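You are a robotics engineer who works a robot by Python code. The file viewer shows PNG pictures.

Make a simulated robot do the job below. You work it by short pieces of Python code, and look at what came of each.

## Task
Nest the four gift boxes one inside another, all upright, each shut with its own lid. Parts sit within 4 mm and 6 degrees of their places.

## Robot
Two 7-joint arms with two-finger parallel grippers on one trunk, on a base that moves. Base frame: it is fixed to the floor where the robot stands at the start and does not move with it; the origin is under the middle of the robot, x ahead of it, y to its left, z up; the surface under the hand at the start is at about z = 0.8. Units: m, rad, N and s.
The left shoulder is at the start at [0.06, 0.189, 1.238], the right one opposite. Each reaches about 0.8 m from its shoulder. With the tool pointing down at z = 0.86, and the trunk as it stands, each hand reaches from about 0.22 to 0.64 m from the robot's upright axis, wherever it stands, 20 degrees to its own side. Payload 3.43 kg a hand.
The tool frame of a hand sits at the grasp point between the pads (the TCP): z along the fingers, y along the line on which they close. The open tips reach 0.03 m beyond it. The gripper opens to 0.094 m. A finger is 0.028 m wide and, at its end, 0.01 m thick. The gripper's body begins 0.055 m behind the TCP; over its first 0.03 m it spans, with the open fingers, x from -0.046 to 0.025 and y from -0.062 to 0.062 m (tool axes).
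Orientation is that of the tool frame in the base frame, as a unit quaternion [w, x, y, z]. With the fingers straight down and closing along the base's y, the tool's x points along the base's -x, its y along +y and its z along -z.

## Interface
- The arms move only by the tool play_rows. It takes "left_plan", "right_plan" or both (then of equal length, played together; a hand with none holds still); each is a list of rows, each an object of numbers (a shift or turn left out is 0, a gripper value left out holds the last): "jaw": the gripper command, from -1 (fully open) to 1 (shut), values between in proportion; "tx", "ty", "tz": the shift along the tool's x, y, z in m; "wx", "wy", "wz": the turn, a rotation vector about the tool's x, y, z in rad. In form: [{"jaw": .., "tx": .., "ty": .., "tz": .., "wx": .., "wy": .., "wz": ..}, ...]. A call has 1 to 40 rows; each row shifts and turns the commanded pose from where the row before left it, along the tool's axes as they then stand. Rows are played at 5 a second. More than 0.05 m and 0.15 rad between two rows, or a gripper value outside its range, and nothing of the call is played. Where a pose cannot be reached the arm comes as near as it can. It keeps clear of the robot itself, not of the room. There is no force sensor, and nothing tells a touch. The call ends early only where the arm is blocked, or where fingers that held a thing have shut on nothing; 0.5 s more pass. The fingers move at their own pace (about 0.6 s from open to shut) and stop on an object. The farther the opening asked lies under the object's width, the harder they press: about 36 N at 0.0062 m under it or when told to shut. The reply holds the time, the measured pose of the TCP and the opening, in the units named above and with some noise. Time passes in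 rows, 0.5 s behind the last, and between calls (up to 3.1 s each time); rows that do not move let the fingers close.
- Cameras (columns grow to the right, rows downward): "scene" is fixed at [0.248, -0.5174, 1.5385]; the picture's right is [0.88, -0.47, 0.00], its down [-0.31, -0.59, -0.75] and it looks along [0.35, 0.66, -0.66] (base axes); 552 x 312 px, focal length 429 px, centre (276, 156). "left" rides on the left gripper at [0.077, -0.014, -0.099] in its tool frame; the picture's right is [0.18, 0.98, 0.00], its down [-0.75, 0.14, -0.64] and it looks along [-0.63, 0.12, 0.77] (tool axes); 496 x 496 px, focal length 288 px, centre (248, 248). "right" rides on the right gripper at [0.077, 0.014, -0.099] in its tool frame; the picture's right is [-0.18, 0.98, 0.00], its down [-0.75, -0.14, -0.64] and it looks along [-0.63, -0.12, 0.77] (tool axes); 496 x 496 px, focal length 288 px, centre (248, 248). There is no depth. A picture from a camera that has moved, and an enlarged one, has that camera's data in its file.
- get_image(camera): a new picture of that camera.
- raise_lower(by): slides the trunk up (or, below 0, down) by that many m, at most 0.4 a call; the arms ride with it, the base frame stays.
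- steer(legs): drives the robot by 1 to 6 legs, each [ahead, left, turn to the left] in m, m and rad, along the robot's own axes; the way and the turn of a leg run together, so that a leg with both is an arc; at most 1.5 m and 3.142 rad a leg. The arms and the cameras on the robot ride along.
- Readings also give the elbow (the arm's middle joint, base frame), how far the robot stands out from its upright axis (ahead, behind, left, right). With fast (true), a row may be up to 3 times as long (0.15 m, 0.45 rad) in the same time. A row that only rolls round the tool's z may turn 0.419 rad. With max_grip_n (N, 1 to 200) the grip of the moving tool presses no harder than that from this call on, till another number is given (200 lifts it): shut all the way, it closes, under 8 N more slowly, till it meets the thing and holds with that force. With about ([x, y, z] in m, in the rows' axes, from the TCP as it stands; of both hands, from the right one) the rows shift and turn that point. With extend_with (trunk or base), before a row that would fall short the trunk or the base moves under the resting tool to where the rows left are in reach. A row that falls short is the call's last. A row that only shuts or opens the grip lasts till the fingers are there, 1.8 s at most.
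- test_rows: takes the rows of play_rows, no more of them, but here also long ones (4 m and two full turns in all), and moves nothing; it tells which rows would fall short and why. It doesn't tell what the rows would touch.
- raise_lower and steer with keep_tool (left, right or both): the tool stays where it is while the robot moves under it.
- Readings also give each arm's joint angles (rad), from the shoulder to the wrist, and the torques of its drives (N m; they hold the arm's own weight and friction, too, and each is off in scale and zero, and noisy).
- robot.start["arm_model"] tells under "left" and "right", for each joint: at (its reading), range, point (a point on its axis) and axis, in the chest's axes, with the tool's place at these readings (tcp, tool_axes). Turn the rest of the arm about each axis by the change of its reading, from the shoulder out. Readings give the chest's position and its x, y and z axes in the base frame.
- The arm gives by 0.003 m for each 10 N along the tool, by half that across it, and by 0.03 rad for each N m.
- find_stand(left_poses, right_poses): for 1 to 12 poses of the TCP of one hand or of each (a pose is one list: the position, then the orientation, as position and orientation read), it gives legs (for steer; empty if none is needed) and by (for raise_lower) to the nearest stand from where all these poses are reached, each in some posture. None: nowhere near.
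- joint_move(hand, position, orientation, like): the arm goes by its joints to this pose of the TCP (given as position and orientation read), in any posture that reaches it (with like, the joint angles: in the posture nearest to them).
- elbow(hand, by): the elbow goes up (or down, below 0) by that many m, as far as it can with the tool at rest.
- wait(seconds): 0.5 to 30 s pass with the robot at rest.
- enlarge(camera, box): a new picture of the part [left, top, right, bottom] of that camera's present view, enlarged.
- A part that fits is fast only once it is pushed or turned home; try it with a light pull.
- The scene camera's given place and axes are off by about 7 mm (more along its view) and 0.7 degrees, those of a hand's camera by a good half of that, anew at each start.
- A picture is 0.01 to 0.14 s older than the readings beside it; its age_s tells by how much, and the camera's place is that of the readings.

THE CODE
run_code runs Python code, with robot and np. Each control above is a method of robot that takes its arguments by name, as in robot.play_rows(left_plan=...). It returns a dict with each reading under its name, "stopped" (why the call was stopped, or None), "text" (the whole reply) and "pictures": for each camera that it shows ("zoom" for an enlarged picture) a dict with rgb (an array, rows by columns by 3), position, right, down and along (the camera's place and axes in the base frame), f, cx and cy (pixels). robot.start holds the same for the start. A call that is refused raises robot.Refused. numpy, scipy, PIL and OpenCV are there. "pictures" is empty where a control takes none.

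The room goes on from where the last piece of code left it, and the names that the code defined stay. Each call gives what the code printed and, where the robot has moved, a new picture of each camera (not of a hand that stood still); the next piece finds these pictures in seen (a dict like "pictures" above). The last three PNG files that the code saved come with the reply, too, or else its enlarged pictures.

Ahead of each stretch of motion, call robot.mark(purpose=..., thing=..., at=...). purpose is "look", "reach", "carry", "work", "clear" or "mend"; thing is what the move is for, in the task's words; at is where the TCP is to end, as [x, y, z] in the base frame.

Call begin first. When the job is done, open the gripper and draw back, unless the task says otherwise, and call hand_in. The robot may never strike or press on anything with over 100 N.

Request:
begin()

```text
The code runs in /workdir/runs/start0.
time: 0.0
left_position: [0.4916, 0.1779, 1.026]
left_orientation: [-0.001, 0.001, 1.0, 0.0]
left_grip_width: 0.094
left_joint angles: [-0.026, 0.63, 0.325, 1.553, 0.0, 0.63, 0.026]
left_joint torques: [-0.13, -12.6, -8.52, -4.31, -0.03, -0.07, -0.13]
left_elbow: [0.3038, 0.1846, 1.4292]
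right_position: [0.3321, -0.1114, 1.0345]
right_orientation: [-0.001, 0.0, 1.0, 0.0]
right_grip_width: 0.0943
right_joint angles: [-0.279, 0.253, 0.456, 2.138, 0.0, 0.293, 0.279]
right_joint torques: [-0.58, -12.73, -5.33, -2.4, -0.02, 0.03, 0.01]
right_elbow: [0.2236, -0.1414, 1.4913]
trunk travel left (down, up): [-0.81, 0.18]
robot x, y, heading: [0.0005, 0.0003, 0.001]
stands out: [0.539, 0.23, 0.256, 0.27]
chest position: [0.0009, -0.0, 1.2383]
chest axes: [[1.0, 0.0, -0.0017], [0.0, 1.0, -0.0002], [0.0017, 0.0002, 1.0]]
at 0 s; pictures: scene, right, left
```

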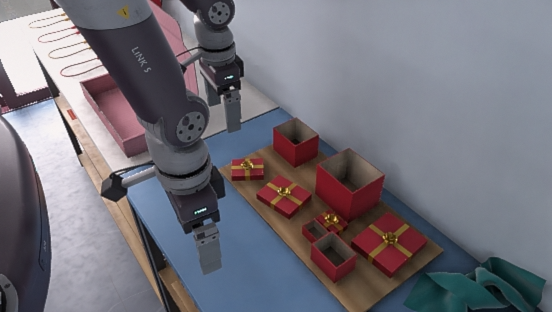

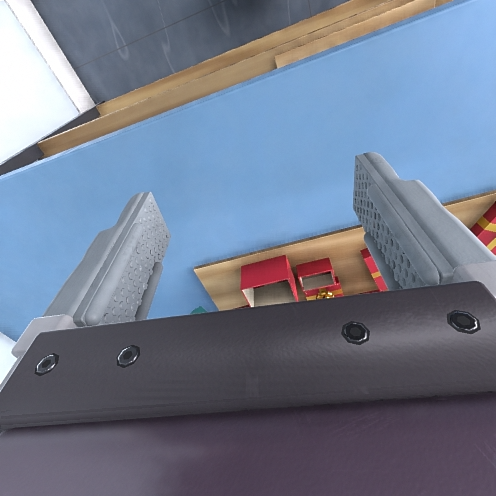

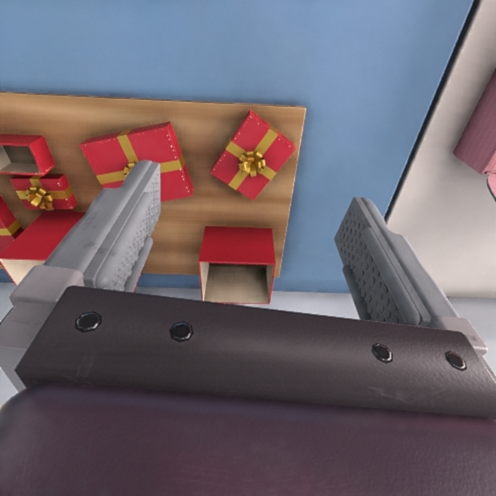

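```python
import numpy as np, json
from PIL import Image
print(robot.start.keys())
for k,p in robot.start['pictures'].items():
    print(k,{a:b for a,b in p.items() if a!='rgb'})
print(robot.start['arm_model'])
z=robot.enlarge(camera='scene',box=[210,100,460,312])
print(z['text'])
p=z['pictures']['zoom']; print({a:b for a,b in p.items() if a!='rgb'},p['rgb'].shape)
```

```text
dict_keys(['stopped', 'text', 'time', 'left_position', 'left_orientation', 'left_grip_width', 'left_joint angles', 'left_joint torques', 'left_elbow', 'right_position', 'right_orientation', 'right_grip_width', 'right_joint angles', 'right_joint torques', 'right_elbow', 'trunk travel left (down, up)', 'robot x, y, heading', 'stands out', 'chest position', 'chest axes', 'pictures', 'arm_model'])
scene {'position': array([ 0.248 , -0.5174,  1.5385]), 'right': array([ 0.8849, -0.4659,  0.    ]), 'down': array([-0.3093, -0.5876, -0.7477]), 'along': array([ 0.3483,  0.6616, -0.664 ]), 'f': 428.6, 'cx': 276.0, 'cy': 156.0, 'age_s': 0.099}
right {'position': array([ 0.2546, -0.0973,  1.1352]), 'right': array([ 1.838e-01,  9.829e-01, -7.000e-04]), 'down': array([ 0.7543, -0.1406,  0.6414]), 'along': array([ 0.6304, -0.1184, -0.7672]), 'f': 288.4, 'cx': 248.0, 'cy': 248.0, 'age_s': 0.019}
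left {'position': array([0.4147, 0.1623, 1.1261]), 'right': array([-1.840e-01,  9.829e-01,  3.000e-04]), 'down': array([0.7532, 0.1408, 0.6425]), 'along': array([ 0.6315,  0.1184, -0.7663]), 'f': 288.4, 'cx': 248.0, 'cy': 248.0, 'age_s': 0.019}
{'left': {'at': [-0.02653, 0.63076, 0.3255, 1.55422, -0.00017, 0.63041, 0.02653], 'range': [[-2.25147, 2.25147], [-0.31416, 2.70526], [-0.45379, 1.65806], [0.03491, 2.56563], [-2.86234, 2.86234], [-2.00713, 0.95993], [-3.00197, 3.00197]], 'point': [[0.0581, 0.1886, -0.0995], [0.0579, 0.1886, 0.0005], [0.1513, 0.1861, 0.1289], [0.3008, 0.1821, 0.1924], [0.3799, 0.18, 0.1431], [0.4887, 0.1771, -0.0052], [0.4889, 0.1772, -0.0752]], 'axis': [[-0.0017, -0.0002, 1.0], [0.0265, 0.9996, 0.0003], [0.0265, 0.9996, 0.0003], [0.0265, 0.9996, 0.0003], [-0.5913, 0.0155, 0.8063], [0.0266, 0.9996, 0.0003], [-0.0025, -0.0002, 1.0]], 'slides': [False, False, False, False, False, False, False], 'tcp': [0.4892, 0.1772, -0.2102], 'tool_axes': [[-1.0, 0.0001, -0.0025], [0.0001, 1.0, 0.0002], [0.0025, 0.0002, -1.0]]}, 'right': {'at': [-0.27943, 0.25342, 0.45536, 2.13873, -0.0007, 0.29356, 0.27995], 'range': [[-2.25147, 2.25147], [-0.31416, 2.70526], [-0.45379, 1.65806], [0.03491, 2.56563], [-2.86234, 2.86234], [-2.00713, 0.95993], [-3.00197, 3.00197]], 'point': [[0.0581, -0.1891, -0.0995], [0.0579, -0.1891, 0.0005], [0.0959, -0.1781, 0.1542], [0.2204, -0.1424, 0.2524], [0.2765, -0.1263, 0.1797], [0.3281, -0.1116, 0.0038], [0.3282, -0.1116, -0.0662]], 'axis': [[0.0017, 0.0002, -1.0], [-0.2758, 0.9612, -0.0003], [-0.2758, 0.9612, -0.0003], [-0.2758, 0.9612, -0.0003], [0.2803, 0.0802, -0.9566], [-0.2764, 0.961, -0.0005], [0.0024, 0.0002, -1.0]], 'slides': [False, False, False, False, False, False, False], 'tcp': [0.3285, -0.1115, -0.2012], 'tool_axes': [[-1.0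, -0.0001, -0.0024], [-0.0001, 1.0, 0.0002], [0.0024, 0.0002, -1.0]]}}
1.47 times; it has an f, cx and cy of its own
{'position': array([ 0.248 , -0.5174,  1.5385]), 'right': array([ 0.8849, -0.4659,  0.    ]), 'down': array([-0.3093, -0.5876, -0.7477]), 'along': array([ 0.3483,  0.6616, -0.664 ]), 'f': 630.8, 'cx': 189.2, 'cy': 82.4, 'age_s': 0.099} (312, 552, 3)
at 0 s; pictures: 002_zoom.png
```

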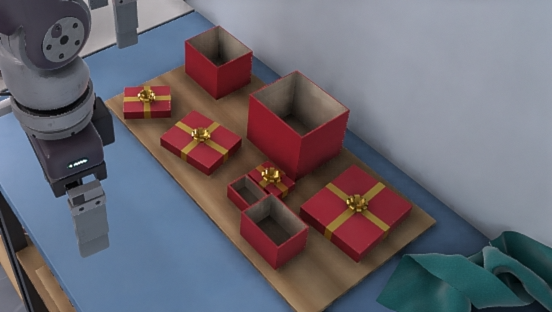

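```python
import cv2
Z={}
def zoom(cam,box,name=None,scale=2):
    z=robot.enlarge(camera=cam,box=box)['pictures']['zoom']
    if name:
        Z[name]=z
        im=Image.fromarray(z['rgb']); im=im.resize((im.width*scale,im.height*scale),Image.LANCZOS); im.save(name+'.png')
    print(name,z['f'],z['cx'],z['cy'],z['rgb'].shape)
    return z
zoom('scene',[222,110,328,170],'s1');zoom('scene',[295,143,427,218],'s2');zoom('scene',[280,205,412,280],'s3');
```

```text
s1 2228.8 281.2 239.2 (312, 552, 3)
s2 1783.0 -77.6 54.1 (312, 552, 3)
s3 1783.0 -15.2 -203.8 (312, 552, 3)
at 0 s; pictures: s1.png, s2.png, s3.png
```

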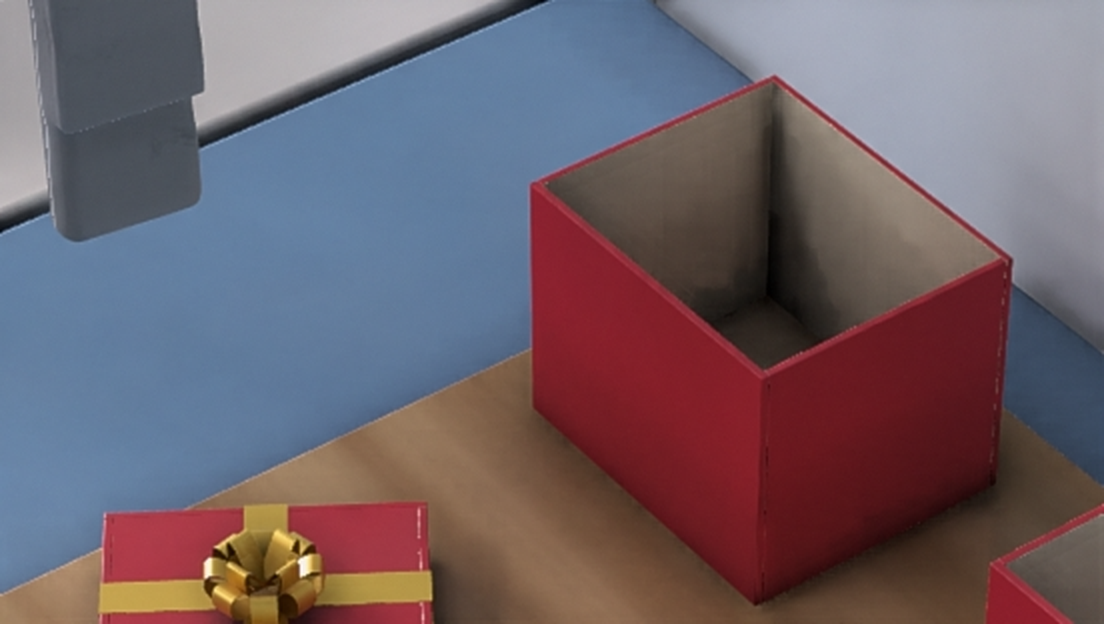

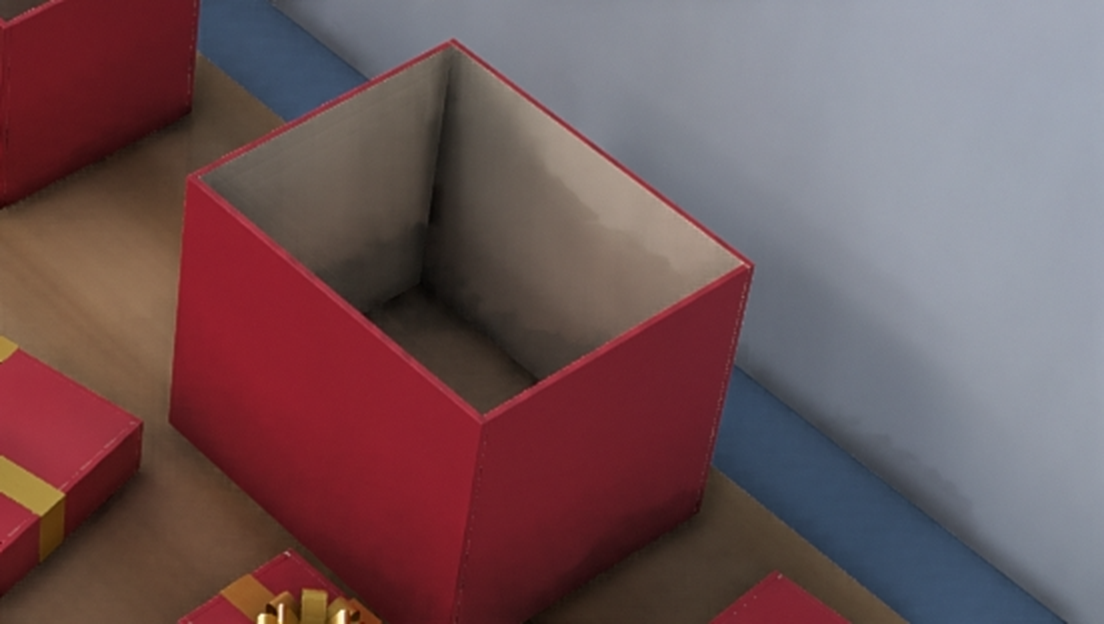

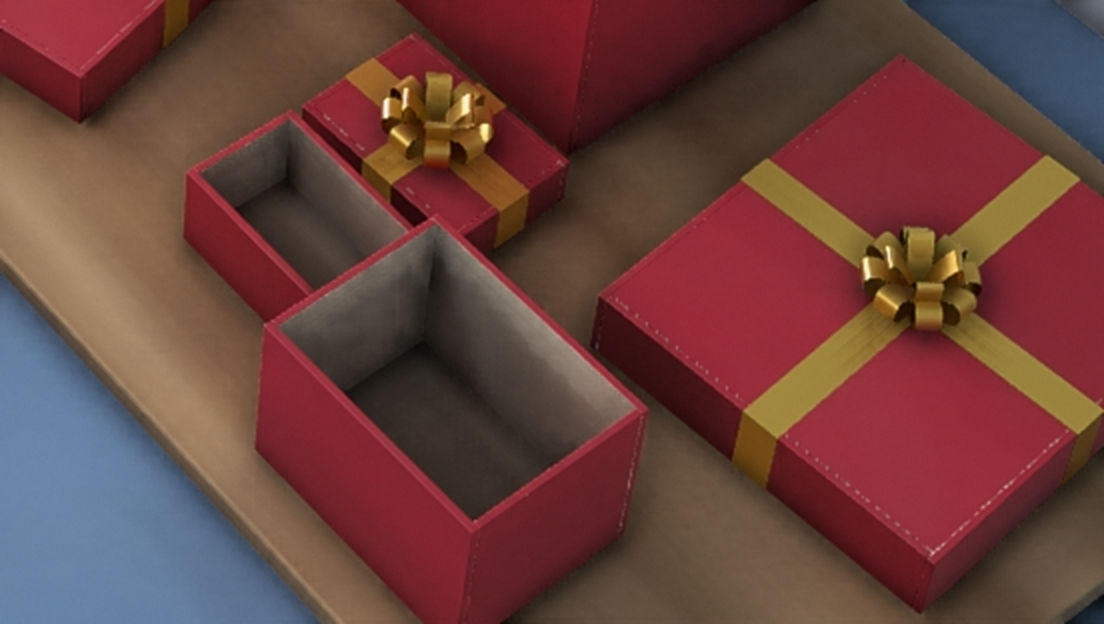

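```python
zoom('scene',[218,150,345,222],'s4');zoom('scene',[300,207,450,292],'s5');zoom('left',[0,80,320,330],'l1');
```

```text
s4 1857.3 252.2 26.0 (312, 552, 3)
s5 1573.2 -87.4 -187.2 (312, 552, 3)
l1 447.1 384.4 314.6 (496, 496, 3)
at 0 s; pictures: s4.png, s5.png, l1.png
```

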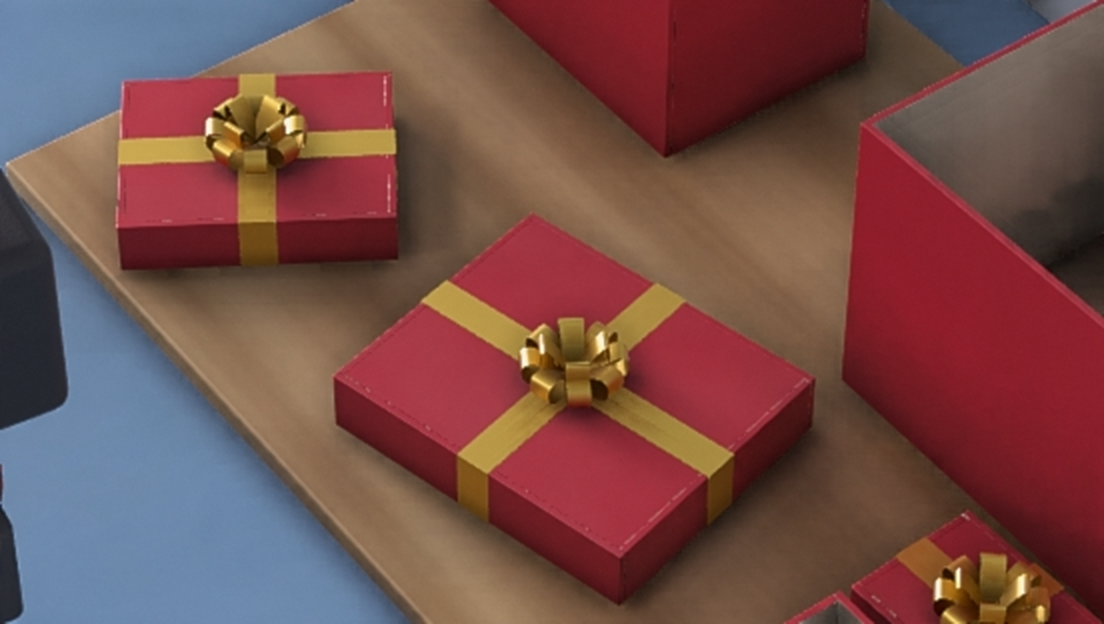

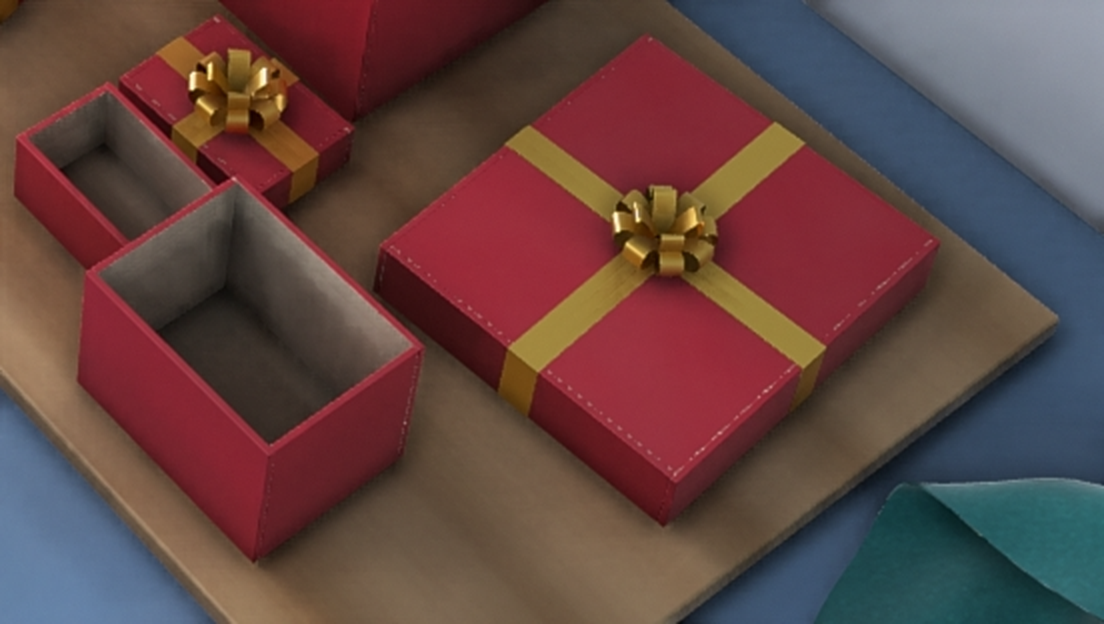

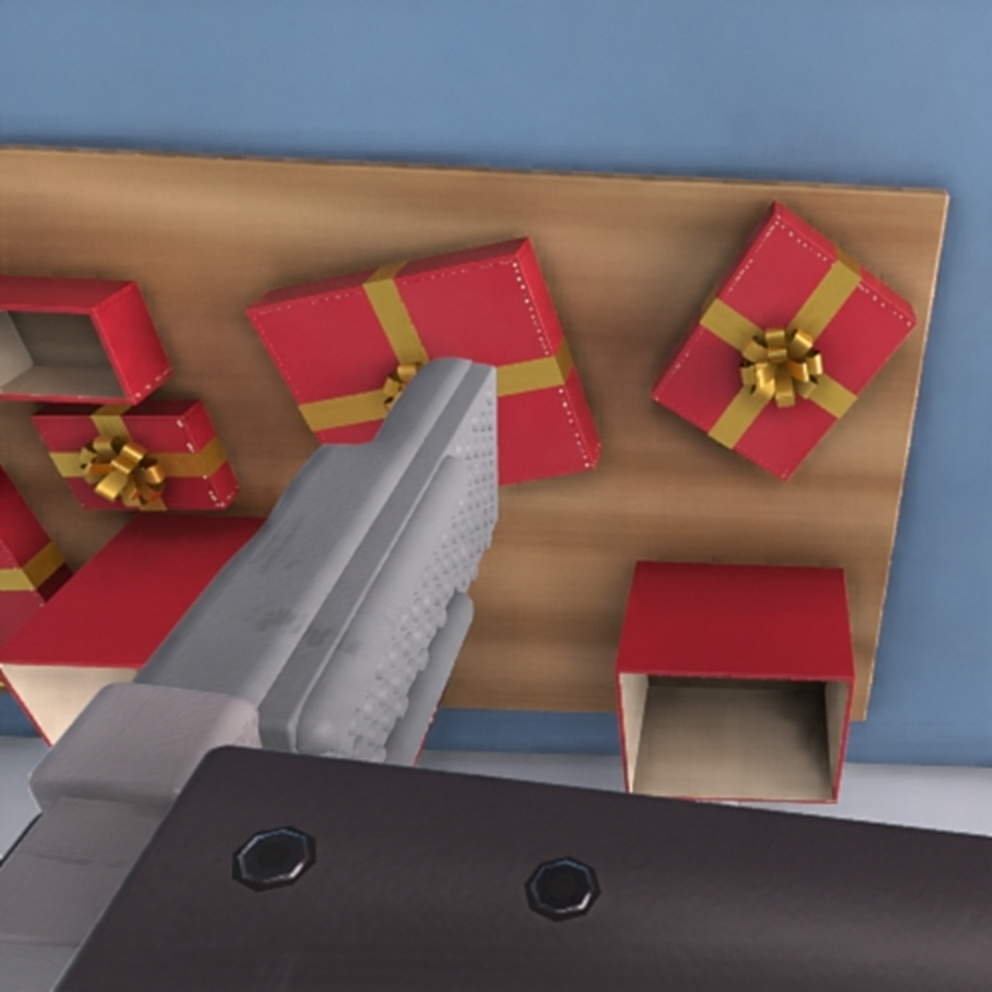

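```python
from scipy.optimize import least_squares
from scipy.spatial.transform import Rotation as Rot
def ray(p,u,v,s=2):
    d=p['along']+p['right']*(u/s-p['cx'])/p['f']+p['down']*(v/s-p['cy'])/p['f']
    return np.array(p['position']),d/np.linalg.norm(d)
def onz(p,u,v,z,s=2):
    o,d=ray(p,u,v,s); return o+d*(z-o[2])/d[2]
def proj(p,X,s=2):
    X=np.asarray(X)-p['position']; a=X@p['along']
    return np.stack([(X@p['right'])/a*p['f']+p['cx'],(X@p['down'])/a*p['f']+p['cy']],-1)*s
def tri(*obs):
    A=np.zeros((3,3));b=np.zeros(3);rs=[]
    for ob in obs:
        o,d=ray(*ob);M=np.eye(3)-np.outer(d,d);A+=M;b+=M@o;rs.append((o,M))
    X=np.linalg.solve(A,b)
    return X.round(4),[round(float(np.linalg.norm(M@(X-o))),4) for o,M in rs]
np.set_printoptions(precision=4,suppress=True,linewidth=160)
print('board corner',tri((Z['s4'],5,164),(Z['l1'],948,192)))
print('B top near-left',tri((Z['s1'],531,185),(Z['l1'],854,677)))
print('B top near-right',tri((Z['s1'],765,379),(Z['l1'],616,669)))
print('B top far-left',tri((Z['s1'],775,75),(Z['l1'],837,802)))
print('B bot near-left',tri((Z['s1'],533,407),(Z['l1'],844,569)))
print('B bot near-right',tri((Z['s1'],757,604),(Z['l1'],637,562)))
print('LC top',tri((Z['s4'],122,81),(Z['l1'],915,322)),tri((Z['s4'],392,72),(Z['l1'],785,481)),tri((Z['s4'],397,217),(Z['l1'],653,397)),tri((Z['s4'],117,227),(Z['l1'],780,212)))
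print('LB top',tri((Z['s4'],334,378),(Z['l1'],519,256)),tri((Z['s4'],531,213),(Z['l1'],595,468)),tri((Z['s4'],622,559),(Z['l1'],247,311)))
zoom('right',[180,210,420,330],'r1');
```

```text
board corner (array([0.4819, 0.235 , 0.8074]), [0.0004, 0.0004])
B top near-left (array([0.6361, 0.2366, 0.8791]), [0.0005, 0.0005])
B top near-right (array([0.6499, 0.148 , 0.8785]), [0.0011, 0.0011])
B top far-left (array([0.7101, 0.2478, 0.8786]), [0.0009, 0.0009])
B bot near-left (array([0.637 , 0.2376, 0.8081]), [0.0002, 0.0002])
B bot near-right (array([0.6503, 0.1479, 0.8084]), [0.0007, 0.0007])
LC top (array([0.519 , 0.2325, 0.826 ]), [0.0001, 0.0001]) (array([0.5894, 0.2014, 0.8242]), [0.0005, 0.0005]) (array([0.5642, 0.1476, 0.8238]), [0.0005, 0.0005]) (array([0.4943, 0.1807, 0.8232]), [0.0007, 0.0007])
LB top (array([0.5221, 0.0998, 0.8253]), [0.0002, 0.0002]) (array([0.596 , 0.1291, 0.8266]), [0.0007, 0.0007]) (array([0.5579, 0.0096, 0.8257]), [0.0009, 0.0009])
r1 596.1 140.5 202.5 (496, 496, 3)
at 0 s; pictures: r1.png
```

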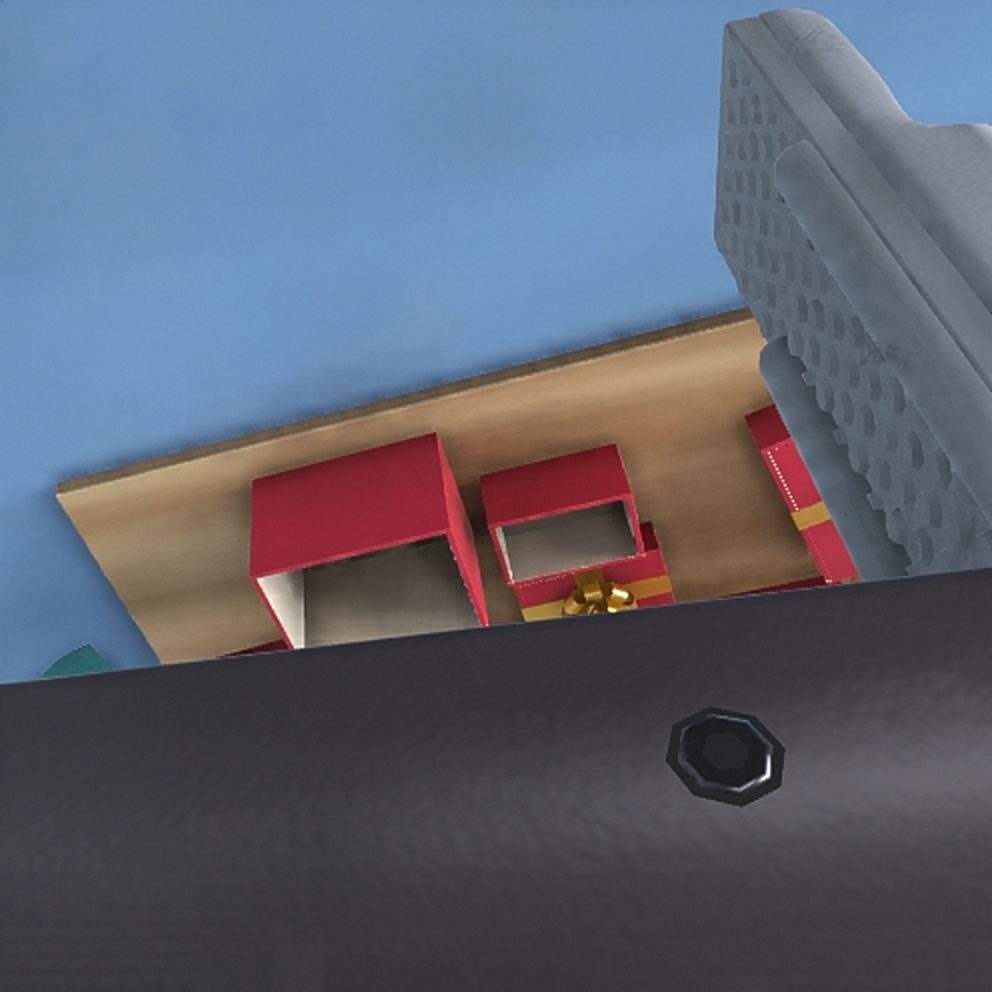

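```python
OBS=[]
def add(obj,pic,cam,pts):
    for k,uv in pts.items(): OBS.append((obj,pic,cam,k,uv))
add('B','s1','scene',{'t-+':(531,185),'t--':(765,379),'t++':(775,75),'t+-':(1013,261),'b-+':(533,407),'b--':(757,604),'b+-':(995,483)})
add('B','l1','left',{'t-+':(854,677),'t--':(616,669),'t++':(837,802),'b-+':(844,569),'b--':(637,562)})
add('A','s2','scene',{'t-+':(188,177),'t++':(453,39),'t+-':(754,266),'t--':(483,424),'b-+':(169,421),'b+-':(699,512)})
add('A','s3','scene',{'b--':(571,153)})
add('A','l1','left',{'b--':(137,516),'t--':(-2,661)})
add('C','s5','scene',{'t-+':(87,271),'t++':(235,177),'t+-':(425,348),'t--':(269,454),'b-+':(78,380),'b--':(255,562),'b+-':(403,455)})
add('C','r1','right',{'b--':(253,481),'b-+':(437,433),'t--':(250,574),'t-+':(449,528)})
add('D','s3','scene',{'t-+':(187,171),'t++':(292,111),'b-+':(184,236)})
add('D','r1','right',{'b--':(481,476),'b-+':(617,444),'t--':(488,526),'t-+':(633,493),'t++':(645,554),'t+-':(510,586)})
add('D','l1','left',{'b-+':(135,282),'t-+':(95,312),'b++':(172,372),'t++':(135,404)})
add('LD','s3','scene',{'t-+':(302,106),'t++':(414,33),'t+-':(569,160),'b+-':(563,198)})
add('LD','l1','left',{'t--':(32,416),'t-+':(183,416),'t++':(220,508),'t+-':(84,509),'b-+':(201,400),'b++':(239,490)})
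add('LA','s5','scene',{'t-+':(380,246),'t++':(648,35),'t+-':(940,242),'t--':(675,483),'b--':(665,526),'b-+':(375,289)})
add('LB','s4','scene',{'t-+':(334,378),'t++':(531,213),'t+-':(816,380),'t--':(622,559),'b-+':(336,423),'b--':(620,604),'b+-':(811,425)})
add('LB','l1','left',{'t-+':(519,256),'t++':(595,468),'t--':(247,311),'b-+':(528,237)})
add('LC','s4','scene',{'t++':(122,81),'t+-':(392,72),'t--':(397,217),'t-+':(117,227),'b-+':(121,270),'b--':(398,259)})
add('LC','l1','left',{'t++':(915,322),'t+-':(785,481),'t--':(653,397),'t-+':(780,212)})
names=['A','B','C','D','LA','LB','LC','LD']
init={'A':[.68,0,.1,.1,.11,.09],'B':[.68,.2,.15,.075,.09,.07],'C':[.56,-.14,0,.05,.07,.05],'D':[.56,-.07,0,.03,.05,.03],'LA':[.68,-.15,.1,.1,.12,.018],'LB':[.58,.07,.37,.08,.097,.018],'LC':[.54,.19,1.15,.058,.077,.018],'LD':[.6,-.06,.1,.04,.06,.018]}
def corner(o,k,z0):
    cx,cy,th,w,l,h=o; sx=1 if k[1]=='+' else -1; sy=1 if k[2]=='+' else -1
    c,s=np.cos(th),np.sin(th)
    return np.array([cx+c*sx*w/2-s*sy*l/2,cy+s*sx*w/2+c*sy*l/2,z0+(h if k[0]=='t' else 0)])
def corr(p,e):
    Rm=np.stack([p['right'],p['down'],p['along']],1); q=dict(p)
    q['position']=np.array(p['position'])+Rm@e[:3]
    R2=Rm@Rot.from_rotvec(e[3:6]).as_matrix(); q['right'],q['down'],q['along']=R2.T
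    return q
cams=['scene','left','right']
def res(x):
    z0=x[0]; O={n:x[1+6*i:7+6*i] for i,n in enumerate(names)}; E={c:x[49+6*i:55+6*i] for i,c in enumerate(cams)}
    r=[]
    for obj,pic,cam,k,uv in OBS: r+=list((proj(corr(Z[pic],E[cam]),corner(O[obj],k,z0))-uv)/1.5)
    for c in cams:
        s=1 if c=='scene' else .55
        r+=list(E[c][:3]/(.005*s))+list(E[c][3:]/(.008*s))
    return np.array(r)
x0=np.r_[.807,np.concatenate([init[n] for n in names]),np.zeros(18)]
S=least_squares(res,x0,loss='soft_l1');x=S.x
sd=np.sqrt(np.diag(np.linalg.inv(S.jac.T@S.jac)))
print(x[0],sd[0]);O={n:x[1+6*i:7+6*i].copy() for i,n in enumerate(names)}
for i,n in enumerate(names): print(n,O[n],np.degrees(O[n][2]).round(1),sd[1+6*i:7+6*i])
print(x[49:].reshape(3,6));r=res(x)[:-18].reshape(-1,2)*1.5
print(np.sqrt((r**2).mean()))
for o,rr in zip(OBS,r):
    if abs(rr).max()>2.5: print(o,rr)
```

```text
0.8094360776204061 0.0043533505805959044
A [0.703  0.0043 0.1415 0.0945 0.1115 0.0918] 8.1 [0.0042 0.0029 0.0049 0.0009 0.001  0.0009]
B [0.68   0.2008 0.1427 0.0744 0.091  0.07  ] 8.2 [0.0041 0.0035 0.0049 0.0007 0.0008 0.0007]
C [ 0.5765 -0.1281  0.1581  0.0536  0.0708  0.0477] 9.1 [0.0033 0.0027 0.0058 0.0006 0.0007 0.0006]
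D [ 0.5818 -0.0563  0.1399  0.0334  0.0504  0.0257] 8.0 [0.0034 0.0027 0.0088 0.0005 0.0007 0.0004]
LA [ 0.7022 -0.1463  0.2274  0.1176  0.1009  0.0193] 13.0 [0.0042 0.0028 0.0047 0.0012 0.0009 0.0007]
LB [0.5763 0.0716 0.3798 0.0806 0.0971 0.0174] 21.8 [0.0034 0.0029 0.0045 0.0008 0.0008 0.0004]
LC [0.5412 0.1933 1.1328 0.0601 0.0771 0.0161] 64.9 [0.0033 0.0034 0.0056 0.0007 0.0007 0.0005]
LD [ 0.6292 -0.0449  0.1868  0.0401  0.0562  0.0141] 10.7 [0.0037 0.0027 0.0073 0.0005 0.0006 0.0005]
[[ 0.0002  0.0064  0.0015  0.0079 -0.0021  0.0053]
 [ 0.0019  0.0014 -0.0029 -0.0007  0.0026  0.0002]
 [-0.0009  0.      0.0018  0.0007 -0.0044 -0.0003]]
1.0045328397163877
('A', 'l1', 'left', 't--', (-2, 661)) [-3.0148  0.0058]
('LD', 'l1', 'left', 't++', (220, 508)) [4.446  0.5087]
('LC', 'l1', 'left', 't++', (915, 322)) [2.6021 0.3931]
('LC', 'l1', 'left', 't-+', (780, 212)) [-3.3355  1.9006]
at 0 s; pictures: none, as the robot has not moved
```

```python
P0=robot.start['pictures']
for uv in [(0,176),(240,88),(470,0)]: print('edge',onz(P0['right'],*uv,0.80,1))
for uv in [(127,195),(200,310),(280,108),(440,230)]: print('scene edge',onz(P0['scene'],*uv,0.80,1))
zoom('scene',[0,130,320,312],'s6');zoom('right',[0,0,496,250],'r2');
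qd=lambda yaw:(Rot.from_euler('z',yaw)*Rot.from_quat([0,1,0,0])).as_quat()[[3,0,1,2]].tolist()
r=robot.find_stand(right_poses=[[.703,.004,.93]+qd(.14),[.703,.004,1.02]+qd(.14),[.629,-.045,.85]+qd(.18),[.702,-.146,.86]+qd(.22)],left_poses=[[.703,.004,.93]+qd(.14),[.68,.2,.9]+qd(.14),[.541,.193,.86]+qd(1.13)])
print(r['text'])
```

```text
edge [ 0.3573 -0.4331  0.8   ]
edge [ 0.3163 -0.1175  0.8   ]
edge [0.2859 0.0956 0.8   ]
scene edge [0.2606 0.2595 0.8   ]
scene edge [ 0.3115 -0.0953  0.8   ]
scene edge [0.7459 0.4028 0.8   ]
scene edge [ 0.8379 -0.1618  0.8   ]
s6 734.8 473.1 44.6 (312, 552, 3)
r2 288.4 248.0 248.0 (496, 496, 3)
legs: None
by: None
at 0 s; pictures: scene, s6.png, r2.png
```

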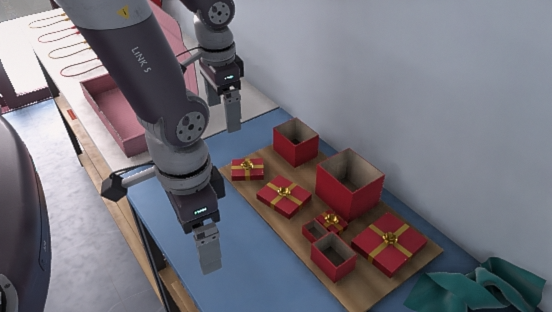

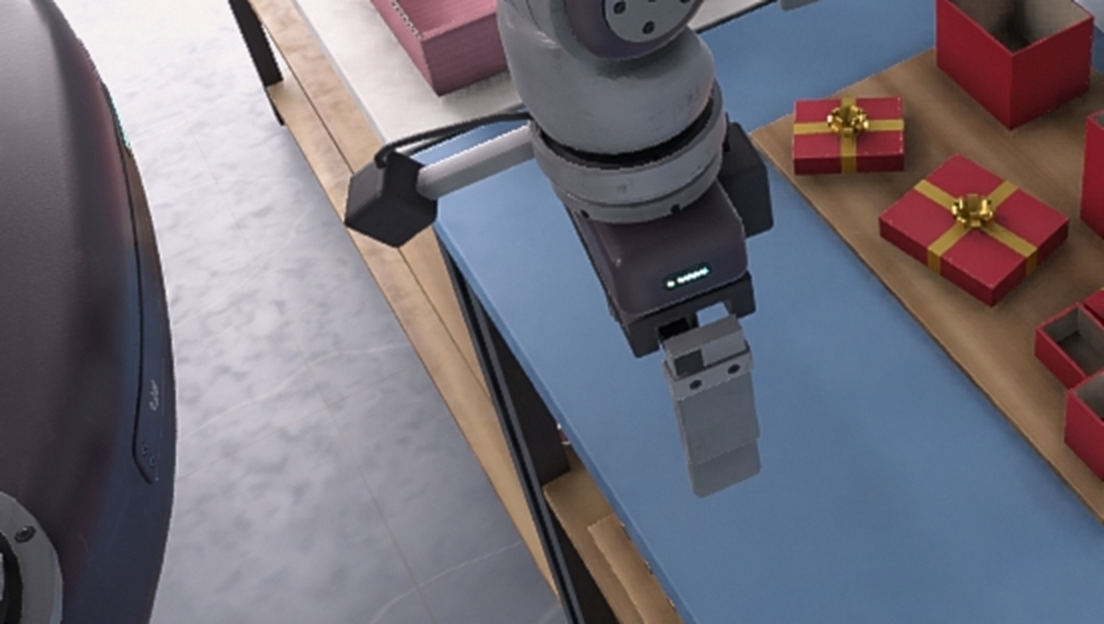

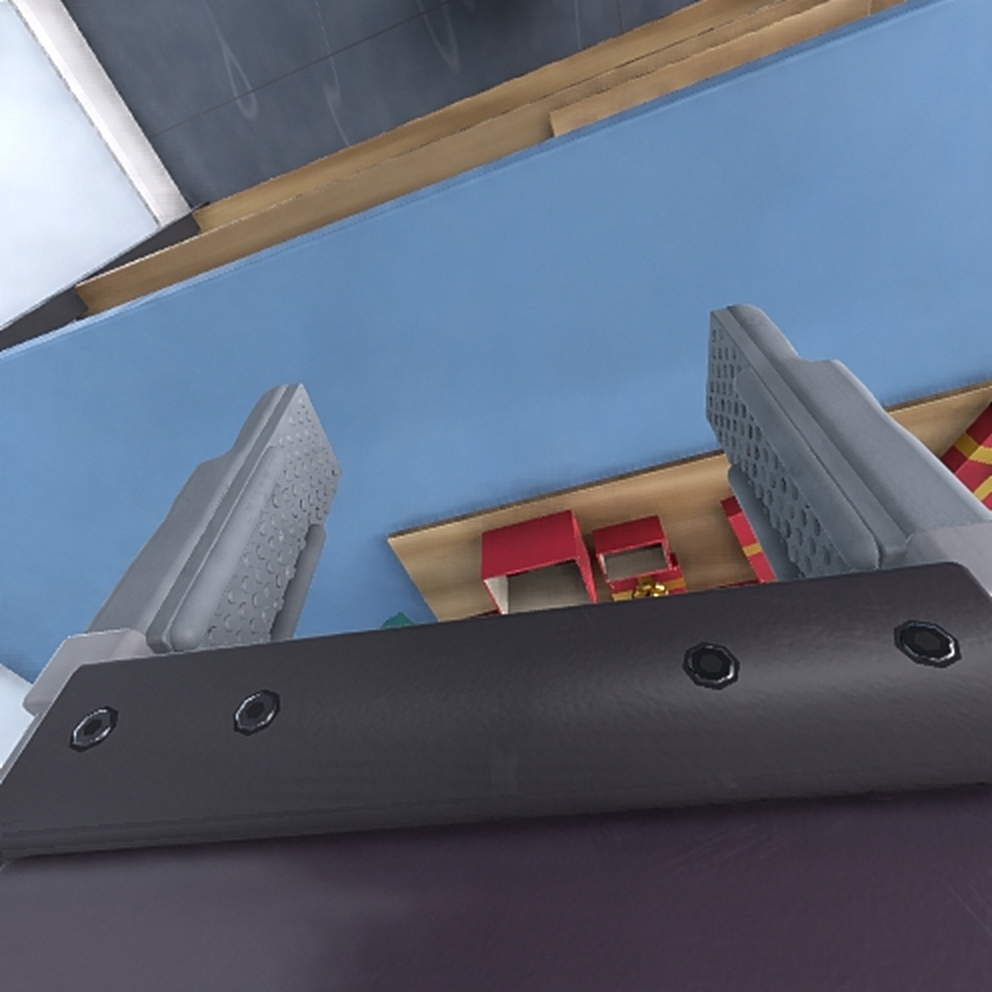

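```python
T={'LD':[.629,-.045,.855]+qd(.18),'D':[.582,-.056,.87]+qd(.14),'C':[.5765,-.128,.93]+qd(.16),'LC':[.541,.193,.86]+qd(1.13),'LB':[.576,.072,.86]+qd(.38),'B':[.68,.2,.89]+qd(.14),'Bh':[.68,.2,.98]+qd(.14),'A':[.703,.004,.92]+qd(.14),'Ah':[.703,.004,1.02]+qd(.14),'LA':[.702,-.146,.86]+qd(.22)}
for k,v in T.items():
    print(k,'R',robot.find_stand(right_poses=[v])['text'].replace('\n',' '),'| L',robot.find_stand(left_poses=[v])['text'].replace('\n',' '))
print(robot.find_stand(right_poses=list(T.values()))['text'])
print(robot.find_stand(left_poses=list(T.values()))['text'])
```

```text
LD R legs: [[0.0, 0.0, 0.524]] by: -0.2 | L legs: [[0.0, 0.0, -1.047]] by: 0.0
D R legs: [[0.0, 0.0, 0.524]] by: 0.0 | L legs: [[0.0, -0.075, 0.0], [0.0, 0.0, -0.524]] by: 0.0
C R legs: [[0.0, 0.0, 0.262]] by: -0.1 | L legs: [[0.075, -0.3, 0.0]] by: 0.0
LC R legs: [[0.0, 0.225, 0.0], [0.0, 0.0, 0.262]] by: -0.1 | L legs: [[0.0, 0.0, -0.262]] by: 0.0
LB R legs: [[0.0, 0.0, 0.524]] by: -0.1 | L legs: [[0.0, -0.075, 0.0], [0.0, 0.0, -0.262]] by: -0.1
B R legs: [[0.0, 0.075, 0.0], [0.0, 0.0, 1.571]] by: -0.1 | L legs: [[0.0, 0.075, 0.0], [0.0, 0.0, -1.047]] by: -0.1
Bh R legs: [[0.0, 0.075, 0.0], [0.0, 0.0, 1.571]] by: 0.0 | L legs: [[0.0, 0.075, 0.0], [0.0, 0.0, -1.047]] by: 0.0
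A R legs: [[0.075, -0.15, 0.0], [0.0, 0.0, 1.571]] by: 0.0 | L legs: [[0.0, 0.0, -1.047]] by: -0.1
Ah R legs: [[0.075, -0.15, 0.0], [0.0, 0.0, 1.571]] by: 0.0 | L legs: [[0.0, 0.0, -1.047]] by: 0.0
LA R legs: [[0.075, -0.15, 0.0], [0.0, 0.0, 1.571]] by: 0.0 | L legs: [[0.075, -0.15, 0.0], [0.0, 0.0, -1.571]] by: 0.0
legs: [[0.075, -0.15, 0.0], [0.0, 0.0, 1.571]]
by: -0.1
legs: [[0.0, -0.075, 0.0], [0.0, 0.0, -1.047]]
by: 0.0
at 0 s; pictures: scene
```

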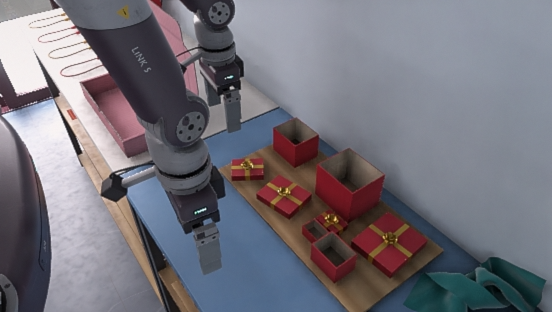

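```python
for p in [(.62,.16),(.64,.14),(.66,.13),(.68,.12),(.69,.10),(.70,.08),(.72,.05),(.74,.0),(.76,0),(.78,0),(.80,0),(.78,-.15),(.78,-.25),(.75,-.2),(.72,-.15)]:
    print(p,robot.find_stand(left_poses=[[p[0],p[1],.95]+qd(.14)])['text'].replace('\n',' '))
print('wall',onz(Z['r2'],200,205,0.0),onz(Z['r2'],60,0,0.0),'shadow',onz(Z['r2'],525,5,0.0))
for z in (.1,.2,.3): print('shelf',z,onz(Z['r2'],200,208,z),onz(Z['r2'],700,0,z), onz(Z['s6'],400,310,z),onz(Z['s6'],555,600,z))
```

```text
(0.62, 0.16) legs: [[0.0, 0.0, -1.047]] by: 0.0
(0.64, 0.14) legs: [[0.0, 0.0, -1.047]] by: 0.0
(0.66, 0.13) legs: [[0.0, 0.0, -1.047]] by: -0.1
(0.68, 0.12) legs: [[0.0, 0.0, -1.047]] by: -0.1
(0.69, 0.1) legs: [[0.0, 0.0, -1.047]] by: -0.1
(0.7, 0.08) legs: [[0.0, 0.0, -1.047]] by: -0.1
(0.72, 0.05) legs: [[0.0, 0.0, -1.047]] by: -0.1
(0.74, 0.0) legs: [[0.0, 0.0, -1.047]] by: 0.0
(0.76, 0) legs: [[0.075, -0.15, 0.0], [0.0, 0.0, -1.571]] by: 0.0
(0.78, 0) legs: None by: None
(0.8, 0) legs: None by: None
(0.78, -0.15) legs: [[0.075, -0.15, 0.0], [0.0, 0.0, -1.571]] by: -0.1
(0.78, -0.25) legs: [[0.075, -0.15, 0.0], [0.0, 0.0, -1.571]] by: -0.1
(0.75, -0.2) legs: [[0.075, -0.15, 0.0], [0.0, 0.0, -1.571]] by: -0.1
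(0.72, -0.15) legs: [[0.075, -0.15, 0.0], [0.0, 0.0, -1.571]] by: 0.0
wall [ 0.4165 -0.6718  0.    ] [ 0.1193 -0.735   0.    ] shadow [ 0.2525 -0.0535  0.    ]
shelf 0.1 [ 0.4064 -0.6235  0.1   ] [0.2913 0.1775 0.1   ] [0.1979 0.8658 0.1   ] [0.2562 0.3878 0.1   ]
shelf 0.2 [ 0.3918 -0.5727  0.2   ] [0.2878 0.151  0.2   ] [0.2013 0.7696 0.2   ] [0.2556 0.3249 0.2   ]
shelf 0.3 [ 0.3771 -0.5219  0.3   ] [0.2842 0.1244 0.3   ] [0.2048 0.6735 0.3   ] [0.255 0.262 0.3  ]
at 0 s; pictures: scene
```

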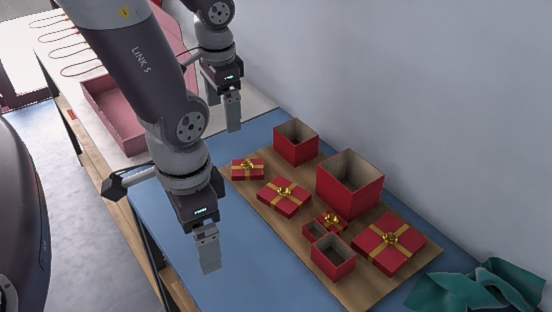

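```python
from scipy.ndimage import map_coordinates, gaussian_filter1d
from PIL import ImageDraw
def Rz(a): return Rot.from_euler('z',a).as_matrix()
class Body:
    # p = centre of the bottom face, R axes, dims (w,l,h); wall>0 for an open box
    def __init__(s,p,R,d,wall=0): s.p=np.array(p,float);s.R=np.array(R,float);s.d=np.array(d,float);s.wall=wall
    def W(s,q): return s.p+np.asarray(q)@s.R.T
    def yaw(s): return np.arctan2(s.R[1,0],s.R[0,0])
    def corners(s): return s.W(np.array([[a*s.d[0]/2,b*s.d[1]/2,c*s.d[2]] for a in(-1,1) for b in(-1,1) for c in(0,1)]))
    def copy(s): return Body(s.p,s.R,s.d,s.wall)
    def __repr__(s): return f"p={s.p*1000} yaw={np.degrees(s.yaw()):.2f} up={np.degrees(s.R[:2,2]).round(2)} d={(s.d*1000).round(2)} wall={s.wall*1000:.2f}"
def loc(b,u,inner):
    u=np.atleast_2d(u);inner=np.asarray(inner).reshape(-1,1)
    return u*(b.d*[.5,.5,1]-inner*np.array([b.wall,b.wall,0]))
def edges(b,cam):
    c=(cam['position']-b.p)@b.R; w,l,h=b.d
    vis={(0,-1):c[0]<-w/2,(0,1):c[0]>w/2,(1,-1):c[1]<-l/2,(1,1):c[1]>l/2,(2,0):c[2]<0,(2,1):c[2]>h}
    E=[];ks=list(vis)
    for i,f in enumerate(ks):
        for g in ks[i+1:]:
            if f[0]==g[0] or vis[f]==vis[g]: continue
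            ax=3-f[0]-g[0];a=np.zeros(3);a[f[0]]=f[1];a[g[0]]=g[1];e=a.copy();a[ax]=-1 if ax<2 else 0;e[ax]=1
            E.append((a,e,0))
    if b.wall:
        q=[np.array(v,float) for v in[(-1,-1,1),(1,-1,1),(1,1,1),(-1,1,1)]]
        E+=[(q[i],q[(i+1)%4],1) for i in range(4)]
    return E
def redness(rgb):
    a=rgb.astype(float); return (a[...,0]-a[...,1])/(a[...,0]+a[...,1]+12)
def measure(b,cam,rng=6,n=24):
    img=cam['rgb'].astype(float);H,Wd=img.shape[:2];out=[]
    for a,e,inner in edges(b,cam):
        pa,pe=proj(cam,b.W(loc(b,np.array([a,e]),[inner]*2)),1);L=np.linalg.norm(pe-pa)
        if L<8: continue
        t=(pe-pa)/L;nr=np.array([-t[1],t[0]])
        cen=proj(cam,b.W([0,0,b.d[2]*(1 if inner else .5)]),1)
        if (nr@(pa-cen)<0)!=bool(inner): nr=-nr
        for s in np.linspace(.08,.92,int(np.clip(L/5,3,n))):
            u=a+(e-a)*s;q=proj(cam,b.W(loc(b,u,[inner])),1)[0]
            m=rng+5
            if not(m<q[0]<Wd-m and m<q[1]<H-m): continue
            ks=np.arange(-rng-4,rng+4.01,.25)
            pts=q+ks[:,None,None]*nr+np.array([-1.5,-.5,.5,1.5])[None,:,None]*t-.5
            pr=np.stack([map_coordinates(img[...,c],[pts[...,1],pts[...,0]],order=1).mean(1) for c in range(3)],-1)
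            rd=redness(pr);g=-gaussian_filter1d(rd,2,order=1);g[:16]=0;g[-16:]=0;i=g.argmax()
            ci=pr[i-9:i-5].mean(0);co=pr[i+6:i+10].mean(0)
            if redness(ci)<.30 or redness(co)>.30 or redness(ci)-redness(co)<.14: continue
            v=np.array([1,-1.3,0]);den=(ci-co)@v
            if den<8: continue
            al=np.clip((pr[i-7:i+8]-co)@v/den,-.2,1.2);k=ks[i-7]-.125+al.sum()*.25
            out.append(np.r_[u,inner,q+k*nr,nr])
    return np.array(out).reshape(-1,8)
def eres(b,cam,M):
    if not len(M): return np.zeros(0)
    return ((proj(cam,b.W(loc(b,M[:,:3],M[:,3])),1)-M[:,4:6])*M[:,6:8]).sum(1)
def overlay(cam,bodies,name,Ms=(),s=2):
    im=Image.fromarray(cam['rgb']);im=im.resize((im.width*s,im.height*s),Image.LANCZOS);d=ImageDraw.Draw(im)
    for b in bodies:
        for a,e,inner in edges(b,cam):
            q=proj(cam,b.W(loc(b,np.array([a,e]),[inner]*2)),s)-.5;d.line(q.ravel().tolist(),fill=(0,255,0))
    for M in Ms:
        for q in M[:,4:6]*s-.5: d.ellipse([q[0]-1,q[1]-1,q[0]+1,q[1]+1],fill=(0,255,255))
    im.save(name+'.png')
def zoom_on(cam,pts,base,margin=5):
    q=proj(base,pts,1);lo=q.min(0)-margin;hi=q.max(0)+margin
    Wd,H=(552,312) if cam=='scene' else (496,496)
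    k=min(1,max((hi[0]-lo[0])/Wd,(hi[1]-lo[1])/H,1/6));c=(lo+hi)/2;hw=np.array([Wd,H])*k/2
    c=np.clip(c,hw,np.array([Wd,H])-hw)
    return robot.enlarge(camera=cam,box=[int(round(v)) for v in np.r_[c-hw,c+hw]])['pictures']['zoom']
Z0=x[0];EC={c:x[49+6*i:55+6*i].copy() for i,c in enumerate(cams)}
B={n:Body([*O[n][:2],Z0],Rz(O[n][2]),O[n][3:],.0022 if len(n)==1 else 0) for n in names}
SC0={n:zoom_on('scene',B[n].corners(),corr(P0['scene'],EC['scene'])) for n in names}
LC0={n:zoom_on('left',B[n].corners(),corr(P0['left'],EC['left']),8) for n in ['A','B','D','LB','LC','LD']}
RC0={n:zoom_on('right',B[n].corners(),corr(P0['right'],EC['right']),8) for n in ['C','D']}
for n in names:
    cam=corr(SC0[n],EC['scene']);b=B[n]
    for rng in(5,3):
        M=measure(b,cam,rng)
        mk=lambda v:Body([v[0],v[1],Z0],Rz(v[2]),v[3:6],v[6] if B[n].wall else 0)
        v0=np.r_[B[n].p[:2],B[n].yaw(),B[n].d,B[n].wall]
        s=least_squares(lambda v:np.r_[eres(mk(v),cam,M)/.4,(v-v0)/[.002,.002,.03,.001,.001,.001,.001]],v0,loss='cauchy',x_scale=.001);b=mk(s.x)
    print(n,b,len(M),np.median(abs(eres(b,cam,M))).round(2));B[n]=b
    if n in('C','LB','LD'): overlay(cam,[b],'o'+n,[M])
```

```text
A p=[702.3669   3.67   809.4361] yaw=7.94 up=[0. 0.] d=[ 94.92 111.55  93.04] wall=2.23 162 0.18
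B p=[679.6991 200.4955 809.4361] yaw=8.02 up=[0. 0.] d=[74.67 91.28 70.65] wall=2.23 184 0.17
C p=[ 576.2451 -128.3657  809.4361] yaw=8.97 up=[0. 0.] d=[54.51 70.84 48.8 ] wall=2.09 204 0.11
D p=[581.5767 -56.2515 809.4361] yaw=7.98 up=[0. 0.] d=[34.2  49.38 26.38] wall=2.00 126 0.08
LA p=[ 701.4874 -146.8121  809.4361] yaw=13.13 up=[0. 0.] d=[116.93 101.43  21.14] wall=0.00 93 0.08
LB p=[576.0224  71.0286 809.4361] yaw=21.58 up=[0. 0.] d=[80.67 97.04 18.71] wall=0.00 95 0.06
LC p=[541.5296 193.5646 809.4361] yaw=64.98 up=[0. 0.] d=[61.79 76.87 15.4 ] wall=0.00 81 0.09
LD p=[630.4269 -45.1147 809.4361] yaw=10.46 up=[0. 0.] d=[37.85 56.44 14.59] wall=0.00 63 0.13
at 0 s; pictures: oC.png, oLB.png, oLD.png
```

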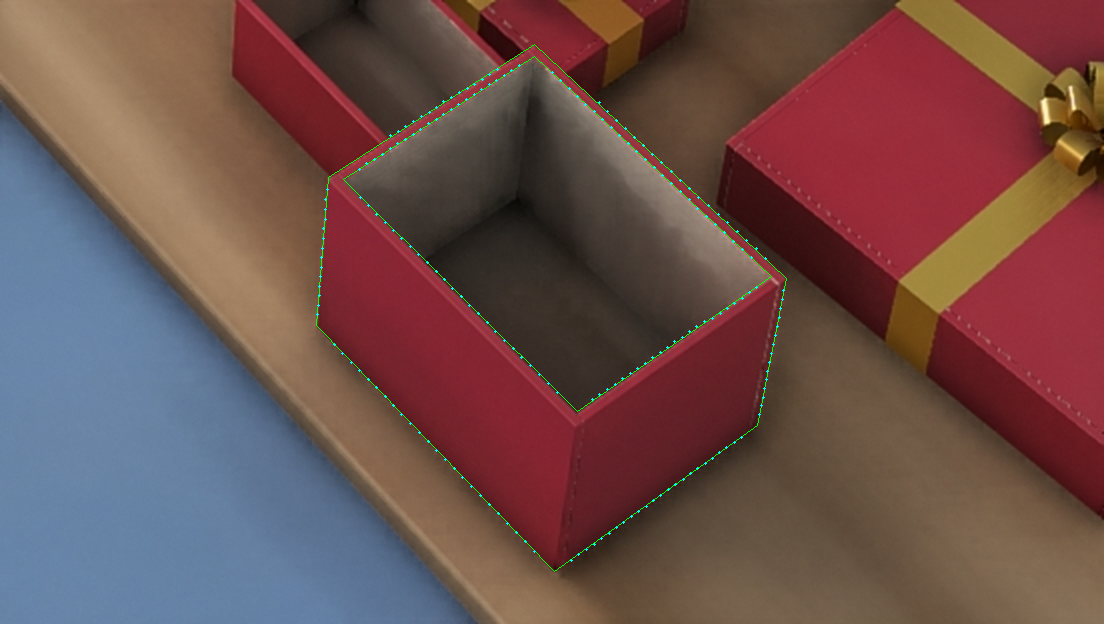

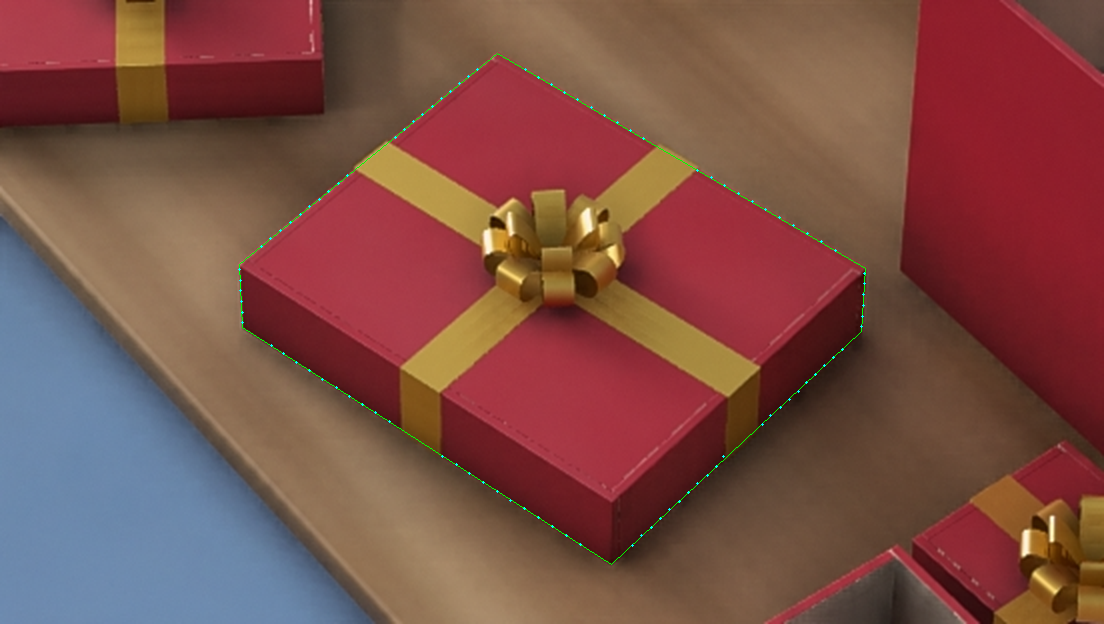

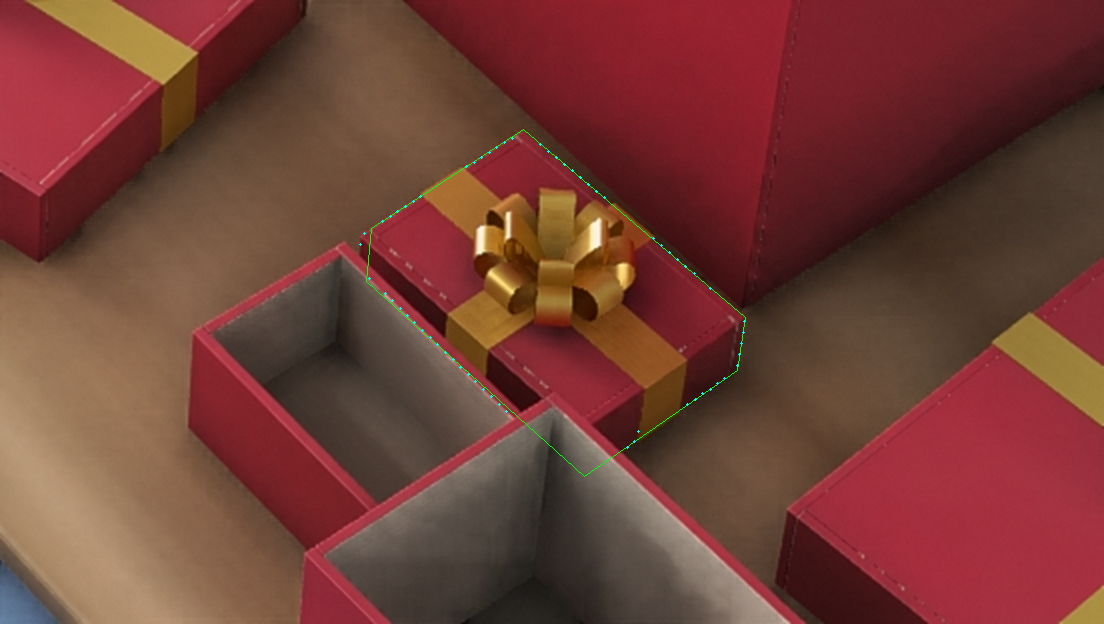

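```python
def leg(h0,dxy,th):
    V=np.array([[np.sin(th),-(1-np.cos(th))],[1-np.cos(th),np.sin(th)]])/th
    a=np.linalg.solve(V,Rz(-h0)[:2,:2]@np.array(dxy));return [float(a[0]),float(a[1]),th]
legs=[leg(0,(-.022,-.035),-.58),leg(-.58,(.018,-.005),-.58)];print(legs)
robot.mark(purpose='reach',thing='lid of the smallest gift box',at=[.629,-.045,.856])
r=robot.steer(legs=legs,keep_tool='left');print(r['text'])
```

```text
[[-0.011229780918052473, -0.04039328782417438, -0.58], [0.015646919808507995, 0.010682898364071785, -0.58]]
time: 10.2
left_position: [0.4936, 0.1728, 1.0255]
left_orientation: [-0.001, 0.005, 1.0, 0.0]
left_grip_width: 0.094
left_joint angles: [1.742, 0.41, 0.461, 1.817, 0.0, 0.454, -0.581]
left_joint torques: [0.34, -9.76, -7.95, -3.61, -0.01, 0.01, -0.17]
left_elbow: [0.3657, 0.0918, 1.456]
right_position: [0.0249, -0.388, 1.0349]
right_orientation: [-0.001, 0.551, 0.835, 0.0]
right_grip_width: 0.0943
right_joint angles: [-0.278, 0.257, 0.456, 2.135, 0.002, 0.295, 0.276]
right_joint torques: [-0.53, -12.75, -4.93, -2.58, -0.04, 0.07, 0.01]
right_elbow: [-0.0446, -0.3003, 1.4906]
trunk travel left (down, up): [-0.81, 0.18]
robot x, y, heading: [-0.0049, -0.0343, -1.17]
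stands out: [0.38, 0.248, 0.59, 0.268]
chest position: [-0.0022, -0.0388, 1.2378]
chest axes: [[0.3921, -0.9199, -0.0001], [0.9199, 0.3921, -0.0012], [0.0012, 0.0004, 1.0]]
at 10 s; pictures: scene, right, left
```

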